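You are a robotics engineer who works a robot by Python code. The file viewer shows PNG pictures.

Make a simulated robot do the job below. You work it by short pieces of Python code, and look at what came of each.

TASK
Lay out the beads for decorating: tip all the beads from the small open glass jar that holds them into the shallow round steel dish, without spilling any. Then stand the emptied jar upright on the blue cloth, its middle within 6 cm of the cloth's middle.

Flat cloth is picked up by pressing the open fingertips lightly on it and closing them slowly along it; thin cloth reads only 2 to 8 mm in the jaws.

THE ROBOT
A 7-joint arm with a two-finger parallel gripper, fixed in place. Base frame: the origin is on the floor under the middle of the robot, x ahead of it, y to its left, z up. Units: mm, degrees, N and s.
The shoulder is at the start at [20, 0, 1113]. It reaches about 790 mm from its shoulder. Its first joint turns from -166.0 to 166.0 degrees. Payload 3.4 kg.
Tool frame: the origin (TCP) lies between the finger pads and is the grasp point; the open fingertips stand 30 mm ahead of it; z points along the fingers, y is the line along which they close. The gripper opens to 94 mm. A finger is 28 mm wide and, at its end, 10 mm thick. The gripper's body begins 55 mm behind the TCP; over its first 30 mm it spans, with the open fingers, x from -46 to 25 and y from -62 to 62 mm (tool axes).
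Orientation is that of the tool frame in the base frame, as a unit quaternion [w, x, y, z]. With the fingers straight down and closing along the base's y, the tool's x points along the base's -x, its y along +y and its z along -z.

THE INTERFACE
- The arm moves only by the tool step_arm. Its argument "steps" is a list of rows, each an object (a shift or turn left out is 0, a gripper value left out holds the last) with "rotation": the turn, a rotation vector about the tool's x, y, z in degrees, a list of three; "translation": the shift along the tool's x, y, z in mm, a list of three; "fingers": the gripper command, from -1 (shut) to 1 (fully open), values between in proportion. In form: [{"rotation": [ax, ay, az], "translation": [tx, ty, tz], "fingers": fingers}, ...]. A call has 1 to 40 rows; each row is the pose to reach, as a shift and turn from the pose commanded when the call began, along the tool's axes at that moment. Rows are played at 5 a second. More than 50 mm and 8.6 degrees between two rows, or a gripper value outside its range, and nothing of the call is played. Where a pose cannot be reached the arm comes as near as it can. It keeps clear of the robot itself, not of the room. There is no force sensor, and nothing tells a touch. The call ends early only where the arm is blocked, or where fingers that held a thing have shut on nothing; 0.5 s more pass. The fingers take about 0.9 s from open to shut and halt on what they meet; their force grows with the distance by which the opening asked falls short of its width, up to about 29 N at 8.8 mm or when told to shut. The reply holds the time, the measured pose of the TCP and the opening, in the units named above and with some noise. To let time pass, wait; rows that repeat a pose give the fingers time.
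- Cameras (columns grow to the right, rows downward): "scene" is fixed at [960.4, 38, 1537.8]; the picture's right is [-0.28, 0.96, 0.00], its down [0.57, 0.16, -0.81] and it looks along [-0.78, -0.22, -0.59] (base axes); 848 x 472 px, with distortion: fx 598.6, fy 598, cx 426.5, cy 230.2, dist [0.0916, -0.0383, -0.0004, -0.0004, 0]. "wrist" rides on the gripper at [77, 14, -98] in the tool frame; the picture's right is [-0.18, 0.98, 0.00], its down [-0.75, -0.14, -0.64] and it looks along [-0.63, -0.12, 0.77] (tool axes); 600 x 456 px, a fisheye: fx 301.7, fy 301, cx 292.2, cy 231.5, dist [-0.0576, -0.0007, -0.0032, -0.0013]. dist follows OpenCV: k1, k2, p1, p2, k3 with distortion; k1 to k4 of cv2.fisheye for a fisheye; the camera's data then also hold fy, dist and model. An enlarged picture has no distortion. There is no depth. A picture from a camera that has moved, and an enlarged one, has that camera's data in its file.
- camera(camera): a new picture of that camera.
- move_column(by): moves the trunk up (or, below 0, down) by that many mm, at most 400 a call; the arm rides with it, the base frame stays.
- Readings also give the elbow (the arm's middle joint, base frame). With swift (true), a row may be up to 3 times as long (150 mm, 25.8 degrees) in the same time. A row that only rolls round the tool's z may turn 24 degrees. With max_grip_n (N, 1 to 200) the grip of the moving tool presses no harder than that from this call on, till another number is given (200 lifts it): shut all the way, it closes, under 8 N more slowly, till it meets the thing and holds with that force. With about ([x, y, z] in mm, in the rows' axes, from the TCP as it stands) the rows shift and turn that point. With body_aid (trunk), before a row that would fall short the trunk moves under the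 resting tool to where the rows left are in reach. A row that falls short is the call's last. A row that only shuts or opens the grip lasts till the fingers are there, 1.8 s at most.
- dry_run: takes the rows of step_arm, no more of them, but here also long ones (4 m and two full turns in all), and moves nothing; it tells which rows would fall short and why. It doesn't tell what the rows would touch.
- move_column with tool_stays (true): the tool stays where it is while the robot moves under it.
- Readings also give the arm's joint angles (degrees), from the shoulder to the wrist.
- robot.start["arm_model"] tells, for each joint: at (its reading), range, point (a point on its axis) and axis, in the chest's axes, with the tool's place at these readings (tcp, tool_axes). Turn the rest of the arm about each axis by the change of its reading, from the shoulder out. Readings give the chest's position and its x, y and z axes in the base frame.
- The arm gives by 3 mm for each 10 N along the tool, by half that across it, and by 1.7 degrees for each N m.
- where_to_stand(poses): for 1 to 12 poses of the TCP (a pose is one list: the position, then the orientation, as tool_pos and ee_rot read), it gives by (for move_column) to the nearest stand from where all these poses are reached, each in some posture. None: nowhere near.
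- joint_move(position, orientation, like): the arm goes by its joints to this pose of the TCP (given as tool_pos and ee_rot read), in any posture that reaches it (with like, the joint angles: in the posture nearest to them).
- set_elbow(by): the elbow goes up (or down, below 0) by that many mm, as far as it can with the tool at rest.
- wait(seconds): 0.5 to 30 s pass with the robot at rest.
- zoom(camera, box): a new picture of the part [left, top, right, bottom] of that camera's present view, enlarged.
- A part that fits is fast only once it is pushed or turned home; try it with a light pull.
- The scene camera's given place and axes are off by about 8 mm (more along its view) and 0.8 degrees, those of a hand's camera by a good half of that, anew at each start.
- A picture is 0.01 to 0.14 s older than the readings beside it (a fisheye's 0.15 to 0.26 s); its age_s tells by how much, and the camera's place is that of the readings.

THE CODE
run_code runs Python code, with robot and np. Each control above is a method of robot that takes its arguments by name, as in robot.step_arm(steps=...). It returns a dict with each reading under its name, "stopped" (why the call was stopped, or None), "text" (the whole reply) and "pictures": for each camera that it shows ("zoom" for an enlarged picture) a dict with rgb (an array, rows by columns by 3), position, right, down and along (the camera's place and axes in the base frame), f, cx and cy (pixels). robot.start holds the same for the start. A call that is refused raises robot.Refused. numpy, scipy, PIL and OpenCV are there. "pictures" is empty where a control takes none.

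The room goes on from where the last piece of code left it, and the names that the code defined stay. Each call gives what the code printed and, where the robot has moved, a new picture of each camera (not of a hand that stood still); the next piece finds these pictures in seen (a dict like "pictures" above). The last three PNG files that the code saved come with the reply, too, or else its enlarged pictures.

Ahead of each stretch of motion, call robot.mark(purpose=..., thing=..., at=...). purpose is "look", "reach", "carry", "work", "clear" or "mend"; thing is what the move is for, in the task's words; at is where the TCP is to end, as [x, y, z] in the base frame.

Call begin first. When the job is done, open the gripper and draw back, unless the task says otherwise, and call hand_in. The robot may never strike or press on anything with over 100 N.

Request:
begin()

```text
The code runs in /workdir/runs/start0.
time: 0.0
tool_pos: [130.1, -250.2, 1239.4]
ee_rot: [-0.001, 0.0, 1.0, 0.0]
width: 94.1
joint angles: [52.1, -3.5, -11.7, 99.1, 7.0, 84.3, -70.8]
elbow: [22.6, -15.0, 1437.8]
trunk travel left (down, up): [-233.0, 153.0]
chest position: [0.5, 0.9, 1112.8]
chest axes: [[1.0, -0.0002, -0.0004], [0.0002, 1.0, -0.0001], [0.0004, 0.0001, 1.0]]
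at 0 s; pictures: scene, wrist
```

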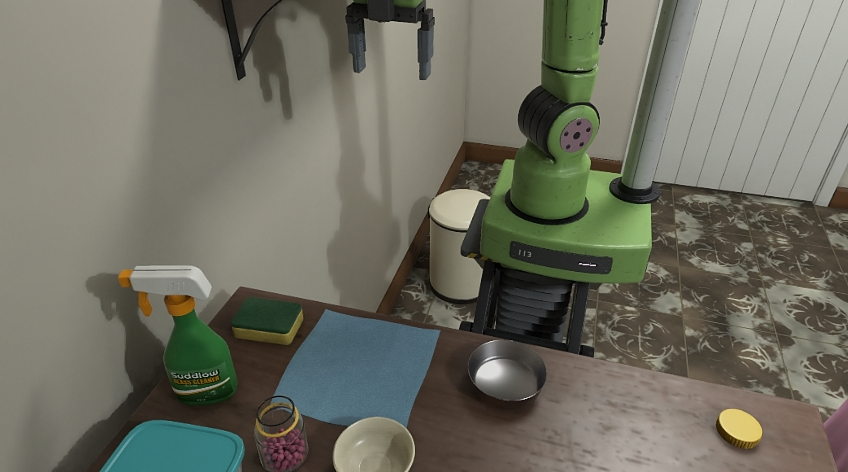

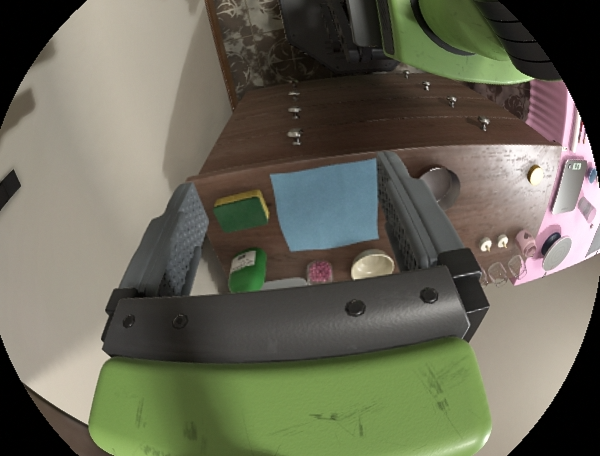

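```python
s=robot.start
print({k:v for k,v in s.items() if k not in('pictures',)})
for k,p in s['pictures'].items():
    print(k,{a:b for a,b in p.items() if a!='rgb'})
z=robot.zoom(camera='scene',box=[220,372,340,472])
z2=robot.zoom(camera='scene',box=[440,310,580,430])
z3=robot.zoom(camera='wrist',box=[260,200,420,320])
print({a:b for a,b in z['pictures']['zoom'].items() if a!='rgb'},z['pictures']['zoom']['rgb'].shape)
```

```text
{'stopped': None, 'text': 'time: 0.0\ntool_pos: [130.1, -250.2, 1239.4]\nee_rot: [-0.001, 0.0, 1.0, 0.0]\nwidth: 94.1\njoint angles: [52.1, -3.5, -11.7, 99.1, 7.0, 84.3, -70.8]\nelbow: [22.6, -15.0, 1437.8]\ntrunk travel left (down, up): [-233.0, 153.0]\nchest position: [0.5, 0.9, 1112.8]\nchest axes: [[1.0, -0.0002, -0.0004], [0.0002, 1.0, -0.0001], [0.0004, 0.0001, 1.0]]', 'time': 0.0, 'tool_pos': [130.1, -250.2, 1239.4], 'ee_rot': [-0.001, 0.0, 1.0, 0.0], 'width': 94.1, 'joint angles': [52.1, -3.5, -11.7, 99.1, 7.0, 84.3, -70.8], 'elbow': [22.6, -15.0, 1437.8], 'trunk travel left (down, up)': [-233.0, 153.0], 'chest position': [0.5, 0.9, 1112.8], 'chest axes': [[1.0, -0.0002, -0.0004], [0.0002, 1.0, -0.0001], [0.0004, 0.0001, 1.0]], 'arm_model': {'at': [52.14, -3.53, -11.67, 99.14, 7.04, 84.27, -70.79], 'range': [[-164.0, 164.0], [-84.0, 118.0], [-147.0, 147.0], [2.0, 147.0], [-84.0, 84.0], [-115.0, 115.0], [-172.0, 172.0]], 'point': [[19.6, -0.1, -153.5], [19.6, -0.1, 0.8], [15.9, 4.5, 97.2], [22.5, -15.4, 324.2], [105.2, -184.0, 340.1], [128.7, -251.4, 332.9], [128.8, -251.4, 262.9]], 'axis': [[0.0004, 0.0001, -1.0], [0.7896, 0.6137, 0.0004], [-0.0381, 0.0484, 0.9981], [0.8971, 0.4416, 0.0128], [-0.0323, 0.0945, -0.995], [0.9444, 0.3289, 0.0006], [0.0006, 0.0002, -1.0]], 'slides': [False, False, False, False, False, False, False], 'tcp':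 [128.8, -251.4, 127.9], 'tool_axes': [[-1.0, 0.0001, -0.0006], [0.0001, 1.0, 0.0002], [0.0006, 0.0002, -1.0]]}}
scene {'position': array([ 960.4,   38. , 1537.8]), 'right': array([-0.2759,  0.9612,  0.    ]), 'down': array([ 0.5663,  0.1625, -0.808 ]), 'along': array([-0.7766, -0.2229, -0.5892]), 'f': 598.6, 'cx': 426.5, 'cy': 230.2, 'fy': 598.0, 'dist': array([ 0.0916, -0.0383, -0.0004, -0.0004,  0.    ]), 'model': 'radial', 'age_s': 0.066}
wrist {'position': array([  53.9, -236.6, 1337.4]), 'right': array([ 1.841e-01,  9.829e-01, -8.000e-04]), 'down': array([ 0.7538, -0.1406,  0.6419]), 'along': array([ 0.6308, -0.1188, -0.7668]), 'f': 301.7, 'cx': 292.2, 'cy': 231.5, 'fy': 301.0, 'dist': array([-0.0576, -0.0007, -0.0032, -0.0013]), 'model': 'fisheye', 'age_s': 0.176}
{'position': array([ 960.4,   38. , 1537.8]), 'right': array([-0.2759,  0.9612,  0.    ]), 'down': array([ 0.5663,  0.1625, -0.808 ]), 'along': array([-0.7766, -0.2229, -0.5892]), 'f': 2887.9, 'cx': 1120.4, 'cy': -675.4, 'age_s': 0.066} (475, 848, 3)
at 0 s; pictures: 002_zoom.png, 003_zoom.png, 004_zoom.png
```

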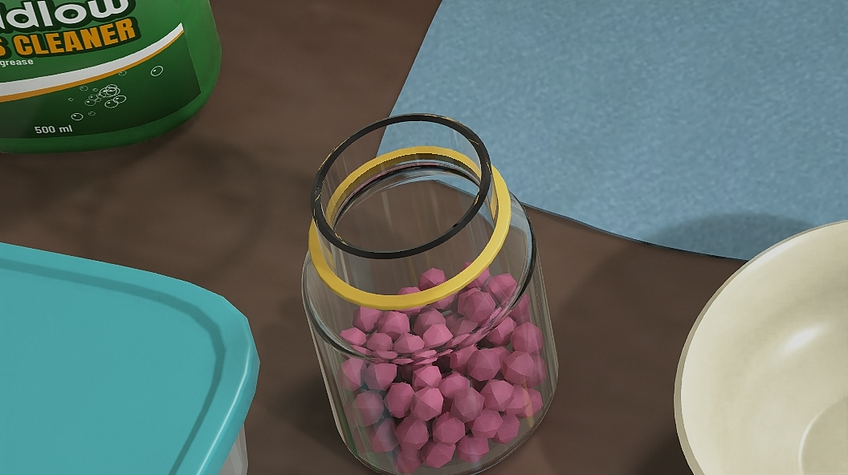

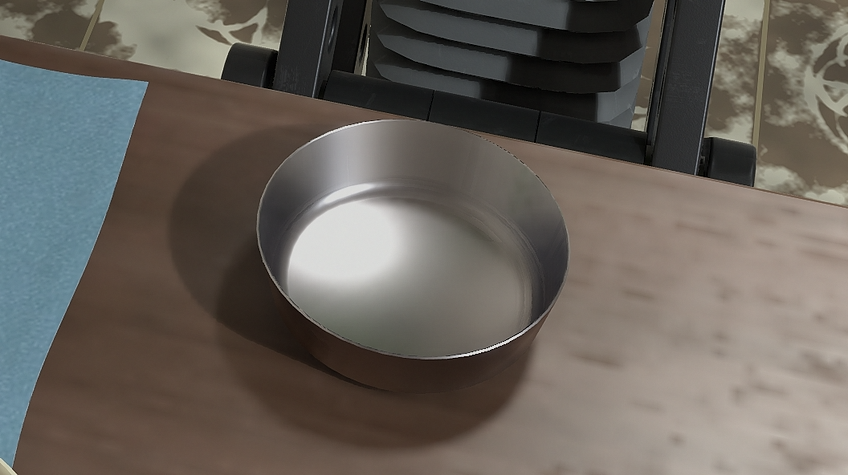

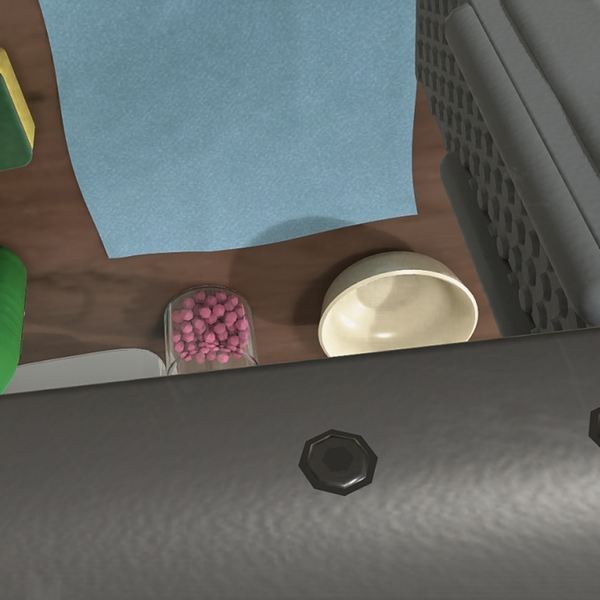

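```python
import cv2
from scipy.spatial.transform import Rotation as Rot
from PIL import Image
def ray(p,u,v):
    fy=p.get('fy',p['f'])
    K=np.array([[p['f'],0,p['cx']],[0,fy,p['cy']],[0,0,1.]])
    pt=np.array([[[u,v]]],float)
    if p.get('model')=='fisheye': x,y=cv2.fisheye.undistortPoints(pt,K,np.array(p['dist'],float))[0,0]
    elif p.get('model')=='radial': x,y=cv2.undistortPoints(pt,K,np.array(p['dist'],float))[0,0]
    else: x,y=(u-p['cx'])/p['f'],(v-p['cy'])/fy
    d=x*np.array(p['right'])+y*np.array(p['down'])+np.array(p['along'])
    return np.array(p['position'],float),d/np.linalg.norm(d)
def proj(p,X):
    X=np.atleast_2d(np.array(X,float))-p['position']
    c=np.stack([X@p['right'],X@p['down'],X@p['along']],1)
    fy=p.get('fy',p['f'])
    K=np.array([[p['f'],0,p['cx']],[0,fy,p['cy']],[0,0,1.]])
    if p.get('model')=='fisheye': return cv2.fisheye.projectPoints(c[:,None,:],np.zeros(3),np.zeros(3),K,np.array(p['dist'],float))[0][:,0]
    return cv2.projectPoints(c,np.zeros(3),np.zeros(3),K,np.array(p.get('dist',np.zeros(5)),float))[0][:,0]
def tri(*rs):
    A=np.zeros((3,3));b=np.zeros(3)
    for o,d in rs:
        M=np.eye(3)-np.outer(d,d);A+=M;b+=M@o
    X=np.linalg.solve(A,b)
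    return X.round(1),[round(float(np.linalg.norm(np.cross(X-o,d))),1) for o,d in rs]
def onz(p,u,v,z):
    o,d=ray(p,u,v);return (o+d*(z-o[2])/d[2]).round(1)
def zoom(c,box): return robot.zoom(camera=c,box=box)['pictures']['zoom']
S0=s['pictures']['scene'];W0=s['pictures']['wrist']
Zjar=z['pictures']['zoom'];Zdish=z2['pictures']['zoom'];Zwjar=z3['pictures']['zoom']
A=zoom('scene',[220,280,460,440])
B=zoom('wrist',[190,120,400,270])
C=zoom('wrist',[400,150,480,230])
```

```text
at 0 s; pictures: 005_zoom.png, 006_zoom.png, 007_zoom.png
```

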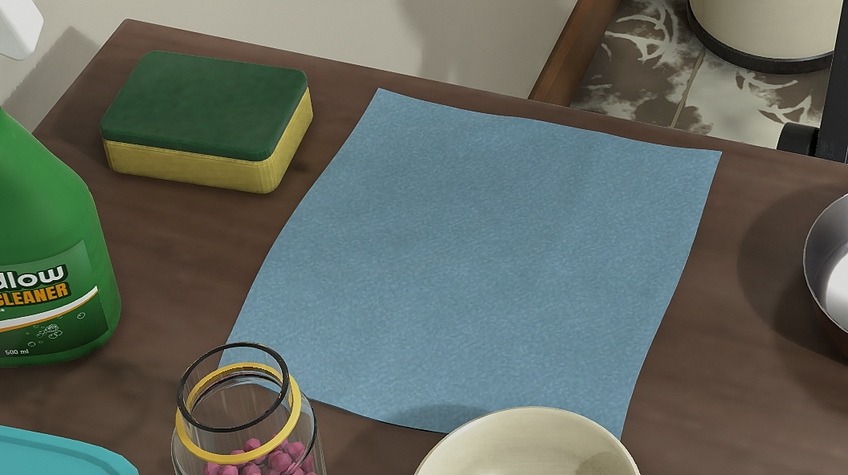

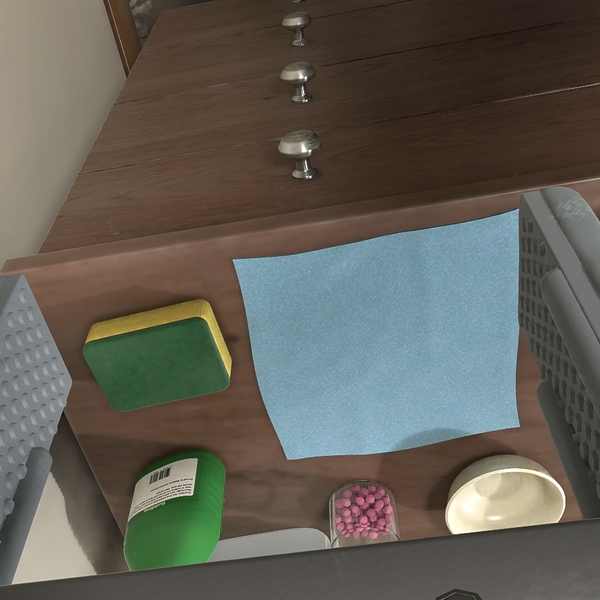

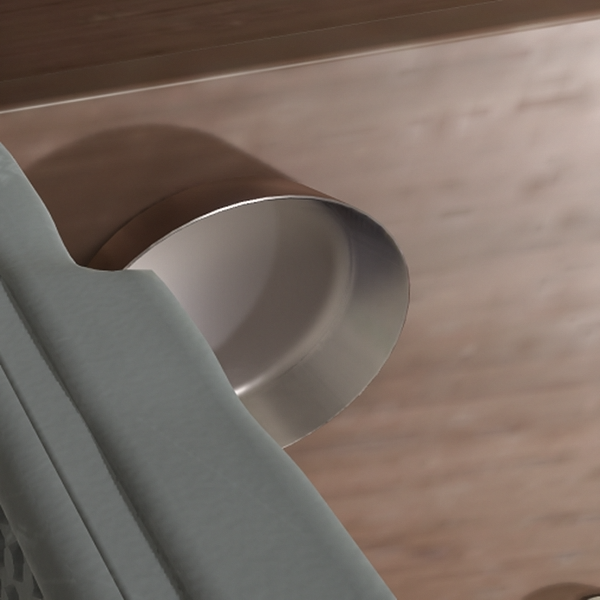

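```python
print('cloth c1',tri(ray(A,379,88),ray(B,233,259)))
print('cloth c2',tri(ray(A,722,152),ray(B,519,209)))
print('table corner',tri(ray(A,126,19),ray(B,5,262)))
print('lid',tri(ray(S0,740,424),ray(W0,536,175)))
for zt in (820,830,840,850,860):
    print(zt,[onz(B,*p,zt) for p in[(233,259),(519,209),(520,427),(287,460)]],onz(A,379,88,zt),onz(A,722,152,zt))
from scipy.optimize import least_squares
def fitcircle(obs,x0,fixz=None):
    def res(x):
        r=[]
        for p,pts in obs:
            for u,v in pts:
                o,d=ray(p,u,v);zz=x[2] if fixz is None else fixz
                q=o+d*(zz-o[2])/d[2]
                r.append(np.hypot(q[0]-x[0],q[1]-x[1])-x[3])
        return r
    o=least_squares(res,x0);return o.x.round(1),np.round(o.fun,1)
dishS=[(258,228),(275,172),(330,132),(400,119),(480,137),(545,185),(570,250),(550,308),(500,345),(430,358),(350,343),(290,302)]
dishW=[(128,266),(180,228),(240,203),(300,196),(360,212),(400,250),(409,290),(395,345),(350,403),(290,446)]
print(fitcircle([(Zdish,dishS),(C,dishW)],[380,0,880,55]))
jarS=[(313,208),(325,165),(365,129),(420,115),(465,127),(491,168),(480,210),(440,244),(385,256),(335,242)]
for zz in (900,920,940,960):print(fitcircle([(Zjar,jarS)],[600,-200,zz,22],zz))
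```

```text
cloth c1 (array([ 311.2, -324.1,  849.7]), [3.1, 3.1])
cloth c2 (array([ 309.2, -127.1,  852.3]), [1.3, 1.3])
table corner (array([ 289.4, -492.1,  840. ]), [0.2, 0.2])
lid (array([374.5, 290.3, 867.6]), [0.6, 0.6])
820 [array([ 328.1, -332.7,  820. ]), array([ 326.5, -121.1,  820. ]), array([ 539.3, -119.7,  820. ]), array([ 541.2, -331.9,  820. ])] [ 283.4 -336.3  820. ] [ 278.1 -133.6  820. ]
830 [array([ 322.8, -330.8,  830. ]), array([ 321.3, -123.3,  830. ]), array([ 529.9, -122. ,  830. ]), array([ 531.7, -330. ,  830. ])] [ 292.8 -331.1  830. ] [ 287.6 -131.2  830. ]
840 [array([ 317.5, -329. ,  840. ]), array([ 316. , -125.6,  840. ]), array([ 520.5, -124.2,  840. ]), array([ 522.3, -328.2,  840. ])] [ 302.2 -325.9  840. ] [ 297.1 -128.8  840. ]
850 [array([ 312.2, -327.1,  850. ]), array([ 310.7, -127.8,  850. ]), array([ 511.1, -126.5,  850. ]), array([ 512.9, -326.4,  850. ])] [ 311.7 -320.7  850. ] [ 306.6 -126.4  850. ]
860 [array([ 306.9, -325.3,  860. ]), array([ 305.5, -130. ,  860. ]), array([ 501.8, -128.8,  860. ]), array([ 503.5, -324.5,  860. ])] [ 321.1 -315.5  860. ] [ 316.1 -124.   860. ]
(array([382.6, -10.6, 882.5,  54.7]), array([-0.6, -0.3, -0.6, -0.1, -0. ,  0.6,  0.7,  0.3, -0.1, -0.6, -0.2,
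       -0.3,  1.3,  0.7,  0.5, -0.1, -1. , -0.8, -0.7, -0.3,  0.1,  1.6]))
(array([ 545.8, -279.7,  865.8,   23. ]), array([ 0.5,  0. , -0.1, -0.2, -0.1,  0.1,  0.4,  0. , -0.6, -0. ]))
(array([ 558.8, -269.7, 1058.3,   22.3]), array([ 0.5,  0. , -0.1, -0.2, -0.1,  0.1,  0.4,  0. , -0.6, -0. ]))
(array([ 571.8, -259.7, 1080.2,   21.6]), array([ 0.5,  0. , -0.1, -0.2, -0.1,  0.1,  0.4,  0. , -0.6, -0. ]))
(array([ 584.8, -249.8,  926.9,   20.8]), array([ 0.4,  0. , -0.1, -0.2, -0.1,  0.1,  0.4,  0. , -0.5, -0. ]))
at 0 s; pictures: none, as the robot has not moved
```

```python
D=zoom('wrist',[295,245,345,295])
E=zoom('scene',[240,388,325,472])
F=zoom('scene',[80,250,440,472])
```

```text
at 0 s; pictures: 008_zoom.png, 009_zoom.png, 010_zoom.png
```

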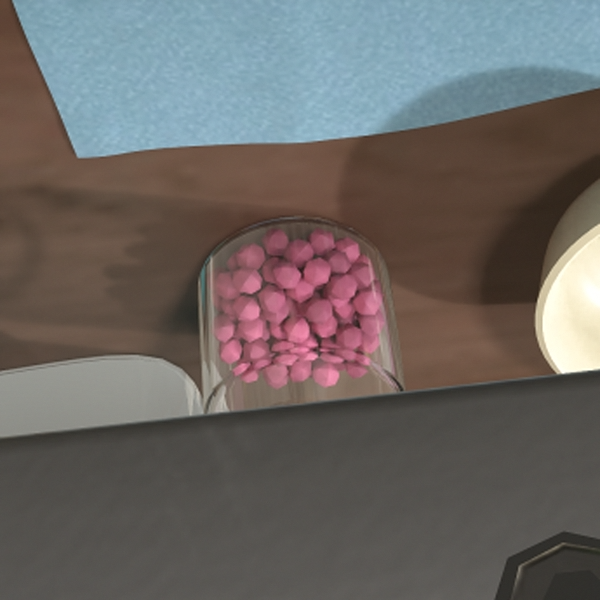

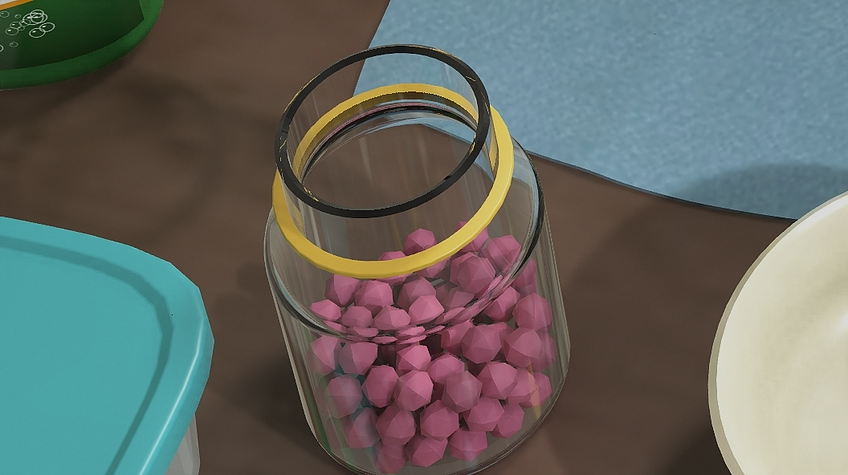

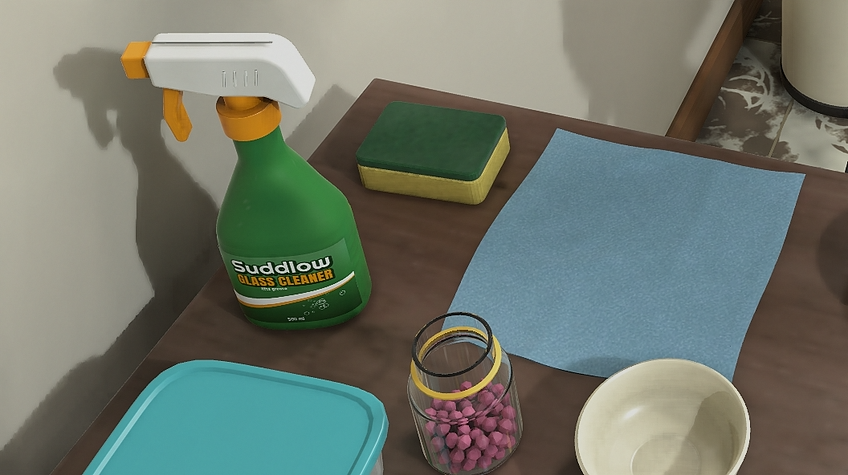

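```python
print('base W',fitcircle([(D,[(200,280),(215,248),(250,224),(300,215),(345,226),(378,255)])],[570,-270,850,27],850))
print('base S',fitcircle([(E,[(310,425),(330,455),(480,470),(540,430),(570,360)])],[570,-270,850,27],850))
print('shoulder',fitcircle([(D,[(204,405),(240,362),(300,346),(360,355),(400,385)]),(E,[(266,250),(280,305),(330,337),(400,340),(470,312),(520,270),(543,215),(530,160)])],[570,-270,900,27]))
rimE=[(275,155),(292,100),(340,60),(405,44),(460,58),(491,110),(476,165),(430,202),(365,218),(300,200)]
ringE=[(273,195),(290,245),(360,279),(440,263),(495,218),(514,160),(490,108)]
shE=[(266,250),(280,305),(330,337),(400,340),(470,312),(520,270),(543,215),(530,160)]
for n,pts in (('rim',rimE),('ring',ringE),('sh',shE)):
  for zz in (890,900,910,920,930,940):print(n,zz,fitcircle([(E,pts)],[600,-200,zz,22],zz)[0][[0,1,3]])
bowlS=[(575,440),(590,395),(630,367),(680,359),(725,376),(749,420),(743,465)]
bowlW=[(318,335),(335,298),(380,274),(420,270),(460,283),(478,315),(468,340)]
print('bowl',fitcircle([(F,bowlS),(Zwjar,bowlW)],[570,-170,900,47]))
print('box',[onz(F,*p,910) for p in [(385,410),(370,392),(185,360),(85,474)]])
print('box',[onz(F,*p,930) for p in [(385,410),(370,392),(185,360),(85,474)]])
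print('box base W',onz(D,140,355,850),onz(D,200,410,850),onz(D,0,370,850))
print('spray base',[onz(F,*p,850) for p in [(250,322),(310,330),(370,305)]],onz(B,175,450,850))
for zz in (1040,1060,1080):print('spray top',zz,[onz(F,*p,zz) for p in [(125,50),(245,35),(312,75)]])
print('beads',np.linalg.norm(onz(E,394,388,880)-onz(E,433,388,880)))
G=zoom('wrist',[440,130,600,300])
```

```text
base W (array([ 577.4, -269.5,  857.7,   28.8]), array([ 0.1, -0.2,  0. ,  0.2, -0.2,  0. ]))
base S (array([ 568.3, -262.7,  865.5,   29.7]), array([ 0. ,  0. , -0.3,  0.5, -0.2]))
shoulder (array([ 571.4, -264. ,  908.9,   30.5]), array([ 4.2,  2.5, -0.8, -4. , -5.4, -4.5, -1.6,  0.1,  1.3,  1.9,  3. ,
        2.7,  0.8]))
rim 890 [ 539.4 -284.7   24. ]
rim 900 [ 545.9 -279.7   23.6]
rim 910 [ 552.4 -274.7   23.3]
rim 920 [ 558.9 -269.8   22.9]
rim 930 [ 565.4 -264.8   22.5]
rim 940 [ 571.9 -259.8   22.2]
ring 890 [313286.4 272071.2 414691.5]
ring 900 [264010.8 229148.5 349335. ]
ring 910 [154247.2 133560.7 203776.3]
ring 920 [286376.  248633.5 378982. ]
ring 930 [293462.8 254784.3 388358. ]
ring 940 [111942.3  96717.3 147653.4]
sh 890 [310277.  255265.4 401510.6]
sh 900 [274387.2 225654.3 354974.6]
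sh 910 [310261.1 255254.8 401476.5]
sh 920 [356448.5 293350.7 461340.2]
sh 930 [197368.8 162110.4 255103.7]
sh 940 [ 591.5 -245.3   27.8]
bowl (array([ 562.9, -145. ,  892. ,   49.2]), array([-3.1, -1.8, -1.7,  0.8,  3.1,  2.8,  3.6,  4.7,  2.3, -0.8, -2.5,
       -3.6, -2.6, -1.2]))
box [array([ 602.8, -290.2,  910. ]), array([ 594.8, -304.3,  910. ]), array([ 605.1, -417.9,  910. ]), array([ 681.8, -423.6,  910. ])]
box [array([ 614.2, -279.8,  930. ]), array([ 606.4, -293.4,  930. ]), array([ 616.4, -403.4,  930. ]), array([ 690.6, -408.9,  930. ])]
box base W [ 603.8 -322.6  850. ] [ 634.7 -307.5  850. ] [ 602.7 -369.1  850. ]
spray base [array([ 534.2, -439.4,  850. ]), array([ 529. , -398.4,  850. ]), array([ 500.4, -371.5,  850. ])] [ 483.4 -419.2  850. ]
spray top 1040 [array([ 500.1, -495.7, 1040. ]), array([ 468.2, -435.5, 1040. ]), array([ 489.2, -376.5, 1040. ])]
spray top 1060 [array([ 518.5, -474.2, 1060. ]), array([ 488. , -416.4, 1060. ]), array([ 508.1, -359.9, 1060. ])]
spray top 1080 [array([ 537. , -452.8, 1080. ]), array([ 507.8, -397.4, 1080. ]), array([ 527. , -343.2, 1080. ])]
beads 8.420213774008309
at 0 s; pictures: 011_zoom.png
```

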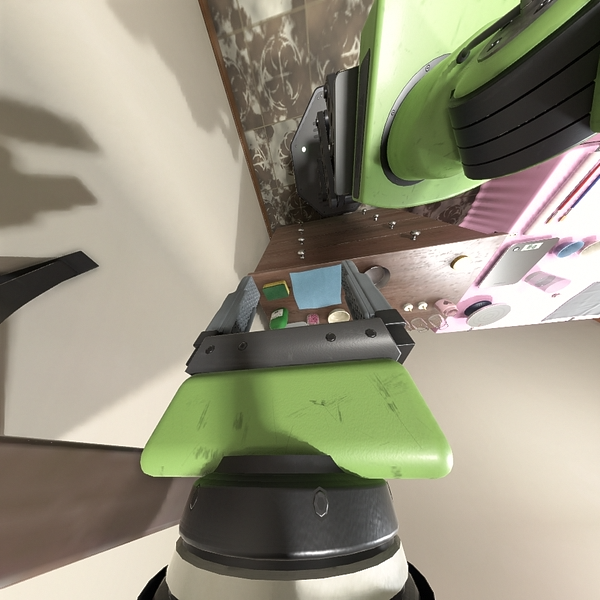

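```python
print('bracket tip',tri(ray(S0,241,78),ray(G,92,258)))
for zz in (1380,1400,1420,1450):
    try: print(zz,[onz(G,*p,zz) for p in [(0,437),(140,455),(0,585),(180,522)]])
    except Exception as e: print(e)
print([ray(G,*p)[1].round(3) for p in [(0,437),(140,455),(0,585),(180,522)]])
for n,pts in (('ring',ringE),('sh',shE),('neckbase',[(303,175),(325,135),(370,110),(420,104),(470,120)])):
  for zz in (900,905,910,915,920,925):print(n,zz,fitcircle([(E,pts)],[568,-263,zz,25],zz)[0][[0,1,3]])
H=zoom('scene',[300,0,480,100])
I=zoom('wrist',[460,190,560,290])
J=zoom('scene',[430,0,760,350])
```

```text
bracket tip (array([  81.4, -551.8, 1135.1]), [5.0, 5.0])
1380 [array([-252.6,  505.9, 1380. ]), array([-941.5,  870.3, 1380. ]), array([ 192.9, -433.5, 1380. ]), array([ 334.7, -435.6, 1380. ])]
1400 [array([-396.5,  854.5, 1400. ]), array([-1408.8,  1389.9,  1400. ]), array([ 258.1, -525.9, 1400. ]), array([ 466.6, -529. , 1400. ])]
1420 [array([-540.5, 1203.1, 1420. ]), array([-1876.1,  1909.6,  1420. ]), array([ 323.4, -618.3, 1420. ]), array([ 598.4, -622.5, 1420. ])]
1450 [array([-756.3, 1726. , 1450. ]), array([-2577.1,  2689. ,  1450. ]), array([ 421.2, -757. , 1450. ]), array([ 796.1, -762.6, 1450. ])]
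[array([ 0.381, -0.923, -0.053]), array([ 0.668, -0.743, -0.029]), array([ 0.568, -0.804,  0.174]), array([ 0.81 , -0.574,  0.123])]
ring 900 [ 557.  -271.5   25.9]
ring 905 [ 560.1 -269.1   25.7]
ring 910 [ 563.3 -266.7   25.5]
ring 915 [ 566.5 -264.2   25.3]
ring 920 [ 569.6 -261.8   25.1]
ring 925 [ 572.8 -259.4   24.9]
sh 900 [ 566.8 -264.3   29.7]
sh 905 [ 569.9 -261.9   29.5]
sh 910 [ 573.  -259.6   29.2]
sh 915 [ 576.1 -257.2   29. ]
sh 920 [ 579.1 -254.8   28.8]
sh 925 [ 582.2 -252.5   28.5]
neckbase 900 [ 557.4 -271.4   20.7]
neckbase 905 [ 560.5 -268.9   20.6]
neckbase 910 [ 563.7 -266.5   20.4]
neckbase 915 [ 566.8 -264.1   20.3]
neckbase 920 [ 570.  -261.7   20.1]
neckbase 925 [ 573.2 -259.2   19.9]
at 0 s; pictures: 012_zoom.png, 013_zoom.png, 014_zoom.png
```

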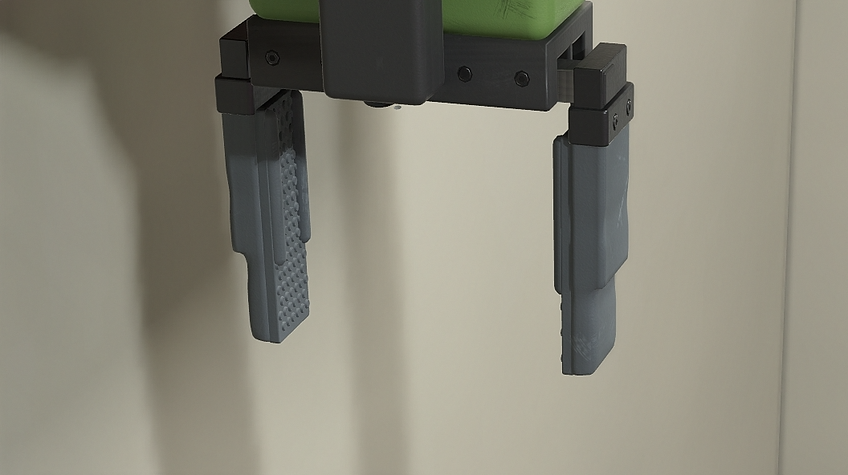

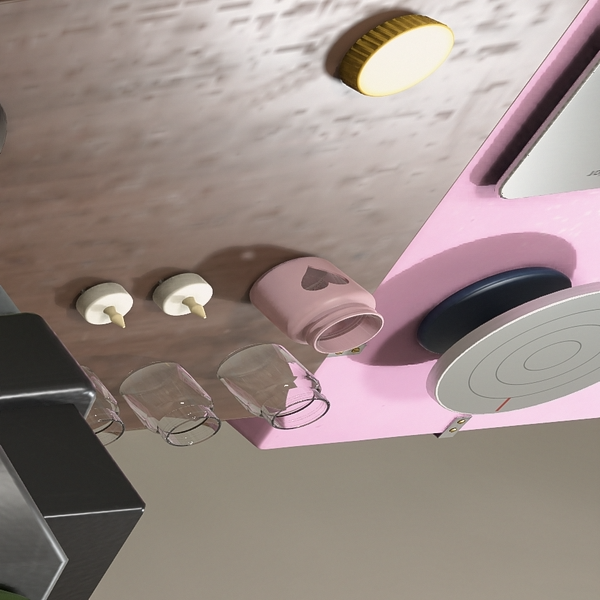

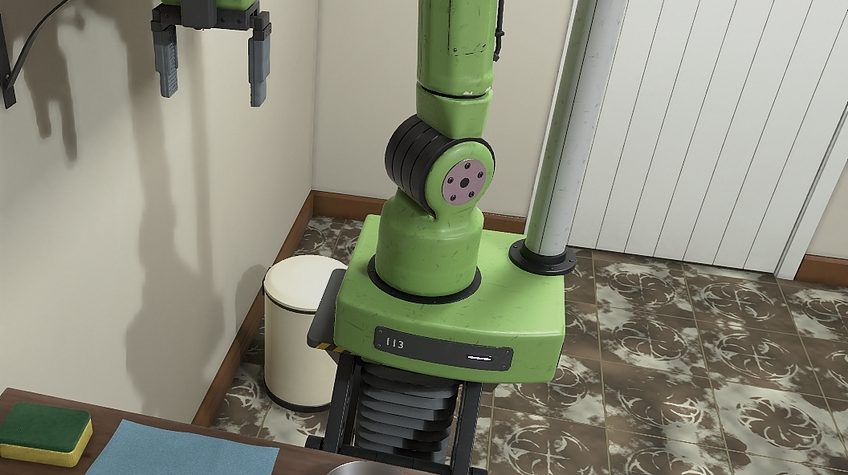

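```python
M=s['arm_model'];q0=np.array(M['at']);PT=np.array(M['point']);AX=np.array(M['axis']);AX/=np.linalg.norm(AX,axis=1)[:,None];RNG=np.array(M['range'])
CH=np.array(s['chest position'])
def fk(q,ch=None,full=False):
    ch=CH if ch is None else ch
    R=np.eye(3);t=np.zeros(3);pts=[]
    Rs=Rot.from_rotvec(AX*np.radians(np.array(q)-q0)[:,None]).as_matrix()
    for i in range(7):
        pts.append(R@PT[i]+t+ch)
        Ri=Rs[i]
        t=t+R@(PT[i]-Ri@PT[i]);R=R@Ri
    p=R@np.array(M['tcp'])+t+ch;Rt=R@np.array(M['tool_axes']).T
    return (p,Rt,np.array(pts)) if full else (p,Rt)
def ik(p,R,qi,ch=None,w=0.02,wl=1.0):
    def res(q):
        pp,RR=fk(q,ch)
        m=np.minimum(q-RNG[:,0],RNG[:,1]-q)
        return np.r_[pp-p,np.degrees(Rot.from_matrix(RR@R.T).as_rotvec())*3,w*(q-qi),0.05*wl*np.maximum(0,25-m)]
    o=least_squares(res,np.clip(qi,RNG[:,0]+.1,RNG[:,1]-.1),bounds=(RNG[:,0],RNG[:,1]))
    return o.x,np.linalg.norm(o.fun[:6])
def Rg(yaw,phi,up=True):
    y,f=np.radians([yaw,phi])
    zt=np.array([np.cos(y)*np.cos(f),np.sin(y)*np.cos(f),-np.sin(f)])
    xt=np.array([np.cos(y)*np.sin(f),np.sin(y)*np.sin(f),np.cos(f)])*(1 if up else -1)
    return np.stack([xt,np.cross(zt,xt),zt],1)
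def quat(R):
    q=Rot.from_matrix(R).as_quat();return [float(q[3]),*map(float,q[:3])]
def Rq(q): return Rot.from_quat([*q[1:],q[0]]).as_matrix()
print(fk(q0))
rng=np.random.default_rng(0)
for up,yaw,phi in ((True,-10,20),(True,0,20),(True,10,20),(True,20,20),(False,-10,40)):
    R=Rg(yaw,phi,up);p=np.array([572,-266,888.])-10*R[:,2]
    print(up,yaw,phi)
    for k in range(10):
        qi=np.array([25,45,0,90,0,-30,150*(-1)**k*up])+rng.normal(size=7)*np.array([20,10,50,10,40,10,10])
        q,e=ik(p,R,qi,w=0.002)
        if e<1: print('  ',q.round(0),fk(q,full=True)[2][3].round(0))
```

```text
(array([ 129.3, -250.5, 1240.7]), array([[-1.e+00,  1.e-04,  6.e-04],
       [ 1.e-04,  1.e+00,  2.e-04],
       [-6.e-04,  2.e-04, -1.e+00]]))
True -10 20
   [ 44.  73.   8.  92. -36. -41. 134.] [ 250. -218. 1178.]
   [  -2.   92.  -70.   91.  -39.  -70. -147.] [ 342.  -21. 1088.]
   [ 33.  72. -10.  91. -43. -46. 147.] [ 281. -177. 1183.]
   [  -2.   92.  -70.   91.  -39.  -70. -147.] [ 342.  -21. 1088.]
   [ 33.  72. -10.  91. -43. -46. 147.] [ 282. -177. 1183.]
   [  -2.   93.  -71.   91.  -38.  -70. -145.] [ 342.  -18. 1085.]
   [ 53.  76.  23.  92. -30. -37. 124.] [ 222. -247. 1163.]
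   [  -2.   92.  -70.   91.  -39.  -70. -147.] [ 342.  -20. 1088.]
   [ 33.  72. -10.  91. -43. -46. 147.] [ 282. -177. 1183.]
   [  -2.   92.  -70.   91.  -39.  -70. -147.] [ 342.  -21. 1088.]
True 0 20
   [ 70.  88.  51.  88. -17. -16. 100.] [ 157. -293. 1102.]
   [   3.  102.  -87.   82.  -56.  -80. -149.] [ 332.  -49. 1044.]
   [ 47.  75.   6.  84. -46. -28. 128.] [ 239. -233. 1163.]
   [   3.  102.  -87.   82.  -56.  -80. -149.] [ 332.  -49. 1044.]
   [ 45.  75.   1.  84. -49. -30. 131.] [ 247. -224. 1165.]
   [   3.  102.  -87.   82.  -56.  -80. -149.] [ 332.  -49. 1044.]
   [ 62.  81.  33.  87. -30. -20. 111.] [ 189. -274. 1137.]
   [   3.  102.  -87.   82.  -56.  -80. -149.] [ 332.  -49. 1044.]
   [ 33.  76. -21.  82. -59. -39. 144.] [ 281. -185. 1161.]
   [   3.  102.  -87.   82.  -56.  -80. -149.] [ 332.  -49. 1044.]
True 10 20
   [ 59.  81.  23.  76. -41.  -6. 116.] [ 200. -268. 1133.]
   [  10.  108.  -99.   71.  -61.  -90. -148.] [ 319.  -84. 1021.]
   [ 45.  79.  -6.  72. -59. -19. 133.] [ 245. -231. 1143.]
   [  10.  108.  -99.   71.  -61.  -90. -148.] [ 319.  -84. 1021.]
   [ 69.  87.  46.  79. -23.   0. 101.] [ 161. -290. 1104.]
   [  10.  108.  -99.   71.  -61.  -90. -148.] [ 319.  -84. 1021.]
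   [ 45.  79.  -6.  72. -59. -19. 133.] [ 245. -231. 1143.]
   [  10.  108.  -99.   71.  -61.  -90. -148.] [ 319.  -84. 1021.]
   [ 45.  79.  -6.  72. -59. -19. 133.] [ 245. -230. 1143.]
   [  10.  108.  -99.   71.  -61.  -90. -148.] [ 319.  -84. 1021.]
True 20 20
   [ 52.  85.   5.  57. -59.   2. 130.] [ 221. -253. 1109.]
   [ 58.  85.  22.  62. -47.  10. 119.] [ 200. -268. 1107.]
   [  18.  108. -105.   56.  -61.  -94. -149.] [ 304. -127. 1024.]
   [ 62.  87.  31.  64. -39.  14. 112.] [ 188. -276. 1103.]
   [ 59.  86.  23.  62. -46.  10. 118.] [ 199. -269. 1107.]
   [  18.  108. -105.   56.  -61.  -94. -149.] [ 304. -127. 1024.]
   [ 54.  85.  10.  58. -56.   4. 127.] [ 216. -257. 1109.]
   [  18.  108. -105.   56.  -61.  -94. -149.] [ 304. -127. 1024.]
False -10 40
   [ 16.  68. -36.  86. -39. -24.  -3.] [ 311. -104. 1210.]
   [ 30.  63.  -9.  87. -24. -18. -18.] [ 280. -154. 1229.]
   [ 18.  67. -32.  86. -37. -23.  -5.] [ 307. -110. 1214.]
   [  2.  84. -74.  82. -59. -40.  20.] [ 340.  -46. 1138.]
   [ 35.  63.   1.  88. -19. -17. -23.] [ 268. -172. 1230.]
   [ 34.  63.  -0.  88. -20. -17. -22.] [ 270. -169. 1230.]
   [ 45.  65.  20.  88.  -8. -15. -32.] [ 244. -206. 1223.]
   [ 13.  70. -43.  85. -43. -26.   1.] [ 318.  -91. 1200.]
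   [ 40.  63.  11.  88. -13. -16. -28.] [ 255. -190. 1227.]
   [ 16.  68. -37.  86. -40. -24.  -3.] [ 312. -102. 1208.]
at 0 s; pictures: none, as the robot has not moved
```

```python
cmd=[np.array([130.,-250.,1240.]),Rq([0,0,1,0])]
def rows(poses,fing=None,base=None):
    p0,R0=base or cmd;out=[]
    for i,(p,R) in enumerate(poses):
        r={'translation':(R0.T@(p-p0)).tolist(),'rotation':np.degrees(Rot.from_matrix(R0.T@R).as_rotvec()).tolist()}
        if fing is not None: r['fingers']=float(fing[i] if np.ndim(fing) else fing)
        out.append(r)
    return out
def steps(poses,base=None):
    P=[tuple(base or cmd)]+list(poses)
    return (max(np.linalg.norm(b[0]-a[0]) for a,b in zip(P,P[1:])),max(np.degrees(Rot.from_matrix(a[1].T@b[1]).magnitude()) for a,b in zip(P,P[1:])))
def go(poses,fing=None,**k):
    global last
    last=robot.step_arm(steps=rows(poses,fing),**k)
    print(last['text'])
    if last['stopped'] is None: cmd[0],cmd[1]=poses[-1][0].copy(),poses[-1][1].copy()
    else: print('STOPPED',last['stopped'])
    print('err',(np.array(last['tool_pos'])-poses[-1][0]).round(1),np.degrees(Rot.from_matrix(Rq(last['ee_rot'])@poses[-1][1].T).as_rotvec()).round(1))
    return last
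def ease(n,a=0.2):
    t=(np.arange(n)+.5)/n;v=np.minimum(1,np.minimum(t,1-t)/a);return np.cumsum(v)/v.sum()
def bez(P,t):
    P=[np.array(p,float) for p in P]
    while len(P)>1:P=[a*(1-t)+b*t for a,b in zip(P,P[1:])]
    return P[0]
def track(poses,q,every=3,ch=None):
    for i,(p,R) in enumerate(poses):
        q,e=ik(p,R,q,ch)
        if i%every==0 or i==len(poses)-1:
            pts=fk(q,ch,True)[2];print(i,q.round(0),'e%.1f'%e,'tcp',p.round(0),'elb',pts[3].round(0),'wr',pts[5].round(0))
    return q
YAW,PHI,AH=-10,20,10
RG=Rg(YAW,PHI);JC=np.array([572,-266,886.])
pre=JC-(AH+85)*RG[:,2]
way=[]
for t in ease(34,0.18):
    R=Rg(YAW*t,90+(PHI-90)*t)@Rot.from_euler('z',-180*(1-t),degrees=True).as_matrix()
    way.append((bez([cmd[0],[230,-170,1200],[380,-215,1000],pre],t),R))
print(steps(way))
qpre=track(way,q0)
print(robot.dry_run(steps=rows(way))['text'])
def jarR(head,d,th):
    dv=np.array([np.cos(np.radians(d)),np.sin(np.radians(d)),0]);n=np.cross([0,0,1],dv)
    T=Rot.from_rotvec(n*np.radians(th)).as_matrix()
    return T@Rg(head,PHI),T,dv
for head,d in ((90,90),(60,90),(45,90),(70,110),(45,70)):
    print('head,d',head,d);P=[]
    for th in range(45,166,10):
        R,T,dv=jarR(head,d,th);lip=np.array([383,-11,895.])-15*dv
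        c=lip-T@(48*np.array([0,0,1])+22*dv);P.append((c-AH*R[:,2],R))
    track(P,qpre,2)
```

```text
(np.float64(19.71715849545569), np.float64(7.25805050203179))
0 [ 52.  -4. -12. 100.   6.  84. -69.] e0.0 tcp [ 131. -249. 1240.] elb [  22.  -14. 1437.] wr [ 130. -249. 1445.]
3 [ 44.  -5. -20. 102.  -7.  81. -49.] e0.0 tcp [ 144. -240. 1233.] elb [  14.  -10. 1437.] wr [ 133. -239. 1438.]
6 [ 37.  -7. -26. 109. -18.  72. -19.] e0.0 tcp [ 175. -223. 1214.] elb [   3.   -6. 1437.] wr [ 140. -222. 1416.]
9 [ 34.  -7. -27. 117. -22.  58.   6.] e0.0 tcp [ 212. -211. 1185.] elb [   4.   -8. 1437.] wr [ 151. -209. 1380.]
12 [ 33.  -4. -27. 125. -25.  41.  27.] e0.0 tcp [ 252. -206. 1149.] elb [  20.  -18. 1437.] wr [ 165. -201. 1335.]
15 [ 33.   4. -27. 132. -30.  22.  46.] e0.0 tcp [ 292. -206. 1109.] elb [  55.  -40. 1433.] wr [ 182. -197. 1282.]
18 [ 34.  15. -26. 136. -37.   2.  62.] e0.0 tcp [ 333. -210. 1067.] elb [ 104.  -75. 1417.] wr [ 201. -197. 1224.]
21 [ 38.  28. -22. 136. -45. -16.  76.] e0.0 tcp [ 373. -218. 1024.] elb [ 155. -119. 1383.] wr [ 223. -200. 1163.]
24 [ 41.  42. -16. 132. -52. -31.  89.] e0.0 tcp [ 412. -228.  984.] elb [ 196. -163. 1331.] wr [ 246. -205. 1101.]
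27 [ 43.  55. -11. 124. -59. -42. 102.] e0.0 tcp [ 450. -239.  948.] elb [ 223. -197. 1270.] wr [ 270. -211. 1042.]
30 [ 47.  64.  -3. 116. -60. -46. 111.] e0.0 tcp [ 476. -248.  925.] elb [ 226. -223. 1225.] wr [ 288. -216. 1001.]
33 [ 49.  67.   0. 113. -59. -47. 113.] e0.0 tcp [ 484. -250.  918.] elb [ 224. -232. 1210.] wr [ 294. -217.  988.]
would fall short: row 30, 31, 32, 33, 34 (row 30: joint 5, 7 at its end (1 is at the shoulder); short by 2.0 mm and 23.0 degrees; another posture of the arm reaches the last pose; with body_aid the robot looks for a place from which the rows are in reach)
head,d 90 90
0 [ 18.  53. -20. 106. -44.  30.  78.] e0.0 tcp [383. -80. 886.] elb [ 279.  -96. 1282.] wr [ 383. -166. 1071.]
2 [  0.  45. -26. 114. -25.  24.  80.] e0.0 tcp [383. -80. 905.] elb [ 268.  -16. 1321.] wr [ 383.  -98. 1109.]
4 [-18.  43. -30. 117.  -5.  23.  88.] e0.0 tcp [383. -73. 922.] elb [ 253.   60. 1330.] wr [ 383.  -20. 1120.]
6 [-35.  48. -33. 116.  12.  27.  96.] e0.0 tcp [383. -61. 937.] elb [ 243.  134. 1307.] wr [ 383.   57. 1105.]
8 [-47.  60. -35. 111.  25.  36. 100.] e0.0 tcp [383. -45. 946.] elb [ 232.  203. 1252.] wr [ 383.  123. 1064.]
10 [-56.  76. -38. 102.  36.  48.  99.] e0.0 tcp [383. -26. 950.] elb [ 215.  254. 1168.] wr [ 383.  172. 1003.]
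12 [-62.  96. -46.  89.  44.  63.  92.] e0.0 tcp [383.  -7. 946.] elb [ 190.  271. 1058.] wr [383. 197. 928.]
head,d 60 90
0 [ 33.  49.  -6. 131. -38. -10.  66.] e0.0 tcp [378. -79. 885.] elb [ 241. -149. 1297.] wr [ 282. -147. 1052.]
2 [ 16.  40.  -8. 138. -19. -23.  77.] e0.0 tcp [378. -79. 903.] elb [ 243.  -69. 1337.] wr [ 282.  -86. 1084.]
4 [-10.  39. -14. 141.   9. -27. 100.] e0.0 tcp [378. -73. 921.] elb [ 245.   32. 1345.] wr [ 282.  -18. 1093.]
6 [-35.  47. -20. 141.  30. -19. 121.] e0.0 tcp [378. -61. 936.] elb [ 238.  137. 1311.] wr [ 282.   50. 1079.]
8 [-50.  59. -22. 135.  43.  -4. 128.] e0.0 tcp [378. -45. 945.] elb [ 218.  216. 1253.] wr [ 282.  108. 1042.]
10 [-58.  73. -23. 126.  52.  12. 126.] e0.0 tcp [378. -27. 949.] elb [ 197.  264. 1179.] wr [282. 150. 987.]
12 [-65.  89. -26. 115.  59.  26. 117.] e0.0 tcp [378.  -8. 946.] elb [ 170.  287. 1090.] wr [282. 171. 921.]
head,d 45 90
0 [ 45.  56.   5. 141. -43. -34.  53.] e0.0 tcp [376. -78. 884.] elb [ 226. -199. 1263.] wr [ 240. -125. 1030.]
2 [ 31.  47.   9. 147. -15. -52.  72.] e0.1 tcp [376. -79. 902.] elb [ 245. -129. 1306.] wr [ 240.  -73. 1055.]
4 [-24.  49. -32. 147.   0. -51. 111.] e9.8 tcp [376. -73. 920.] elb [ 268.   90. 1301.] wr [ 253.  -14. 1064.]
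6 [-60.  74. -59. 147.   0. -41. 135.] e4.1 tcp [376. -62. 934.] elb [ 202.  258. 1187.] wr [ 245.   44. 1047.]
8 [-76.  88. -59. 143.   8. -24. 145.] e0.0 tcp [376. -46. 944.] elb [ 129.  306. 1105.] wr [ 240.   89. 1016.]
10 [-82.  96. -52. 135.  20.  -3. 145.] e0.0 tcp [376. -28. 948.] elb [  90.  312. 1057.] wr [240. 124. 969.]
12 [-79. 100. -38. 126.  42.  14. 136.] e0.0 tcp [376. -10. 945.] elb [  99.  303. 1030.] wr [240. 140. 913.]
head,d 70 110
0 [ 34.  54.  -8. 123. -48.  -3.  54.] e0.0 tcp [400. -76. 884.] elb [ 250. -161. 1274.] wr [ 303. -170. 1038.]
2 [ 25.  46. -10. 135. -38. -23.  47.] e0.0 tcp [400. -77. 903.] elb [ 249. -113. 1312.] wr [ 284. -118. 1066.]
4 [ 11.  42. -12. 144. -22. -45.  53.] e0.0 tcp [399. -71. 920.] elb [ 257.  -50. 1329.] wr [ 263.  -60. 1073.]
6 [-34.  54. -40. 147.   0. -57.  93.] e8.7 tcp [395. -61. 935.] elb [ 262.  137. 1280.] wr [ 2.530e+02 -1.000e+00  1.061e+03]
8 [-71.  94. -66. 147.   0. -48. 133.] e9.4 tcp [389. -46. 944.] elb [ 153.  293. 1076.] wr [ 234.   53. 1022.]
10 [-84. 108. -54. 145.  21. -29. 153.] e0.0 tcp [383. -29. 948.] elb [ 77. 297. 996.] wr [212.  80. 976.]
12 [-79. 106. -32. 136.  53.  -4. 153.] e0.0 tcp [377. -12. 946.] elb [ 94. 293. 995.] wr [205.  97. 916.]
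head,d 45 70
0 [ 32.  47.  -3. 141. -31. -24.  81.] e0.0 tcp [356. -74. 885.] elb [ 238. -139. 1308.] wr [ 254. -115. 1058.]
2 [  8.  38.  -7. 142.  -5. -23. 106.] e0.0 tcp [356. -74. 904.] elb [ 241.  -33. 1348.] wr [ 276.  -56. 1092.]
4 [-15.  38. -10. 138.  19.  -9. 124.] e0.0 tcp [358. -68. 922.] elb [ 238.   53. 1347.] wr [ 300.   11. 1102.]
6 [-30.  45. -11. 129.  35.  10. 128.] e0.0 tcp [362. -57. 936.] elb [ 241.  121. 1318.] wr [ 324.   77. 1087.]
8 [-41.  57. -13. 118.  48.  26. 123.] e0.0 tcp [368. -42. 946.] elb [ 243.  182. 1262.] wr [ 345.  134. 1048.]
10 [-50.  72. -20. 104.  59.  41. 109.] e0.0 tcp [374. -24. 949.] elb [ 234.  234. 1180.] wr [360. 176. 992.]
12 [-60.  93. -36.  90.  60.  56.  93.] e0.0 tcp [380.  -7. 946.] elb [ 199.  267. 1068.] wr [368. 196. 924.]
at 0 s; pictures: scene, wrist
```

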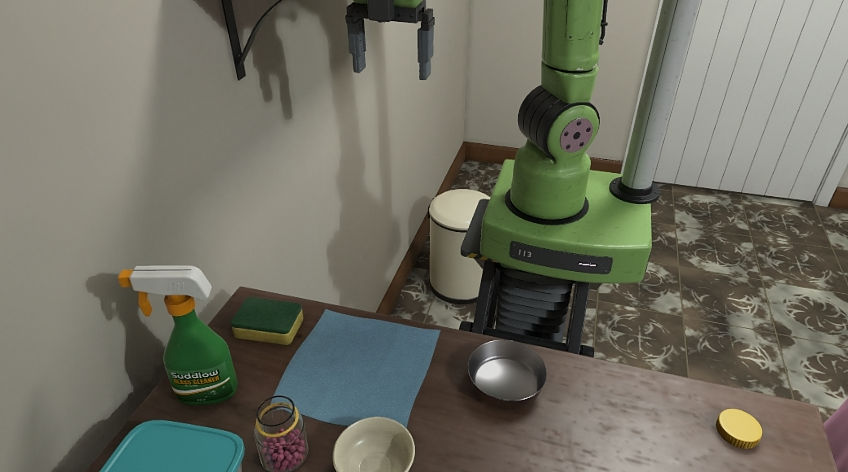

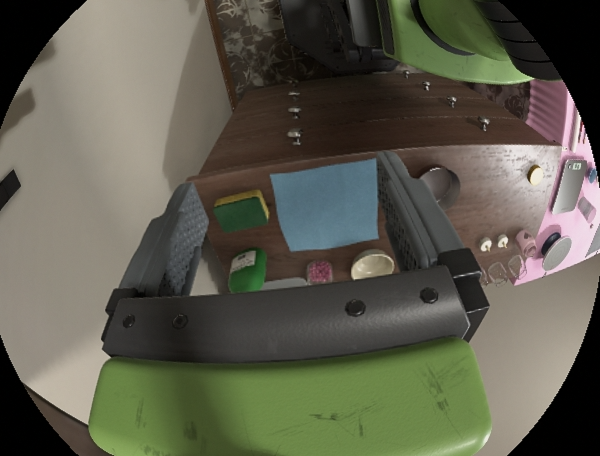

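```python
K1=zoom('wrist',[20,340,120,440])
K2=zoom('scene',[100,0,360,140])
print([ (lambda o,d:(o+d*(81-o[0])/d[0]).round(0))(*ray(S0,*p)) for p in [(243,65),(255,25),(282,0),(226,0)]])
print(robot.where_to_stand(poses=[[*pre,*quat(RG)],[*(JC-AH*RG[:,2]),*quat(RG)],[*(np.array([411,-225,886])-AH*RG[:,2]),*quat(RG)]])['text'])
for dz in (-100,-150,-200):
    print(dz);ch=CH+[0,0,dz]
    P=[(pre,RG),(JC-AH*RG[:,2],RG),(np.array([411,-225,886])-AH*RG[:,2],RG)]
    track(P,np.array([40,50,0,110,-30,-40,140.]),1,ch)
    P=[]
    for th in range(45,166,10):
        R,T,dv=jarR(70,90,th);lip=np.array([383,-11,895.])-15*dv
        c=lip-T@(48*np.array([0,0,1])+22*dv);P.append((c-AH*R[:,2],R))
    track(P,np.array([30,40,0,110,-30,0,80.]),3,ch)
```

```text
[array([  81., -541., 1155.]), array([  81., -504., 1225.]), array([  81., -449., 1268.]), array([  81., -548., 1260.])]
by: 0.0
-100
0 [ 49.  47.   3. 120. -47. -40. 129.] e0.0 tcp [ 484. -250.  918.] elb [ 192. -194. 1207.] wr [ 294. -217.  988.]
1 [ 42.  56.   6.  99. -32. -36. 144.] e0.0 tcp [ 563. -264.  889.] elb [ 234. -190. 1165.] wr [ 373. -231.  959.]
2 [ 76.  59.  24. 140. -56. -45.  88.] e0.1 tcp [ 402. -223.  889.] elb [ 107. -280. 1150.] wr [ 212. -190.  959.]
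0 [ 34.  31.  -2. 124. -33.  19.  79.] e0.0 tcp [380. -79. 885.] elb [ 183. -109. 1271.] wr [ 314. -158. 1063.]
3 [ 11.  19.   0. 130.   3.  12.  85.] e0.0 tcp [380. -77. 913.] elb [ 154.  -24. 1307.] wr [ 314.  -56. 1106.]
6 [-16.  24.   4. 131.  42.  13.  96.] e0.0 tcp [380. -61. 936.] elb [ 174.   48. 1295.] wr [ 314.   53. 1093.]
9 [-44.  43. -10. 126.  63.  20. 101.] e0.0 tcp [380. -36. 948.] elb [ 200.  168. 1225.] wr [ 314.  142. 1027.]
12 [-65.  73. -34. 117.  61.  32.  98.] e0.0 tcp [380.  -8. 946.] elb [ 170.  280. 1080.] wr [314. 185. 925.]
-150
0 [ 47.  38.   1. 120. -42. -35. 138.] e0.0 tcp [ 484. -250.  918.] elb [ 174. -165. 1196.] wr [ 294. -217.  988.]
1 [ 42.  49.   6. 101. -29. -31. 149.] e0.0 tcp [ 563. -264.  889.] elb [ 218. -174. 1151.] wr [ 373. -231.  959.]
2 [ 72.  45.  19. 141. -53. -42. 104.] e0.0 tcp [ 402. -223.  889.] elb [ 109. -232. 1170.] wr [ 212. -190.  959.]
0 [ 34.  24.  -2. 121. -35.  28.  84.] e0.0 tcp [380. -79. 885.] elb [ 154.  -92. 1243.] wr [ 314. -158. 1063.]
3 [ 13.  12.   3. 125.   3.  23.  84.] e0.0 tcp [380. -77. 913.] elb [ 118.  -20. 1272.] wr [ 314.  -56. 1106.]
6 [-12.  17.  10. 127.  46.  21.  88.] e0.0 tcp [380. -61. 936.] elb [ 141.   32. 1262.] wr [ 314.   53. 1093.]
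9 [-47.  36. -14. 124.  65.  24.  92.] e0.0 tcp [380. -36. 948.] elb [ 173.  153. 1205.] wr [ 314.  142. 1027.]
12 [-68.  66. -39. 120.  61.  31.  92.] e0.0 tcp [380.  -8. 946.] elb [ 155.  276. 1068.] wr [314. 185. 925.]
-200
0 [ 46.  30.   0. 118. -38. -28. 146.] e0.0 tcp [ 484. -250.  918.] elb [ 153. -136. 1175.] wr [ 294. -217.  988.]
1 [ 43.  42.   9. 100. -25. -25. 153.] e0.0 tcp [ 563. -264.  889.] elb [ 198. -161. 1130.] wr [ 373. -231.  959.]
2 [ 67.  31.  14. 140. -49. -35. 119.] e0.0 tcp [ 402. -223.  889.] elb [ 103. -174. 1173.] wr [ 212. -190.  959.]
0 [ 35.  19.  -1. 116. -39.  36.  91.] e0.0 tcp [380. -79. 885.] elb [ 130.  -77. 1208.] wr [ 314. -158. 1063.]
3 [ 15.   7.   5. 119.   4.  34.  84.] e0.0 tcp [380. -77. 913.] elb [  90.  -14. 1229.] wr [ 314.  -56. 1106.]
6 [ -9.  12.  14. 120.  51.  30.  79.] e0.0 tcp [380. -61. 936.] elb [ 115.   24. 1222.] wr [ 314.   53. 1093.]
9 [-52.  30. -21. 121.  67.  28.  81.] e0.0 tcp [380. -36. 948.] elb [ 145.  142. 1177.] wr [ 314.  142. 1027.]
12 [-71.  61. -47. 120.  61.  30.  84.] e0.0 tcp [380.  -8. 946.] elb [ 138.  270. 1049.] wr [314. 185. 925.]
at 0 s; pictures: scene, wrist, 017_zoom.png, 018_zoom.png
```

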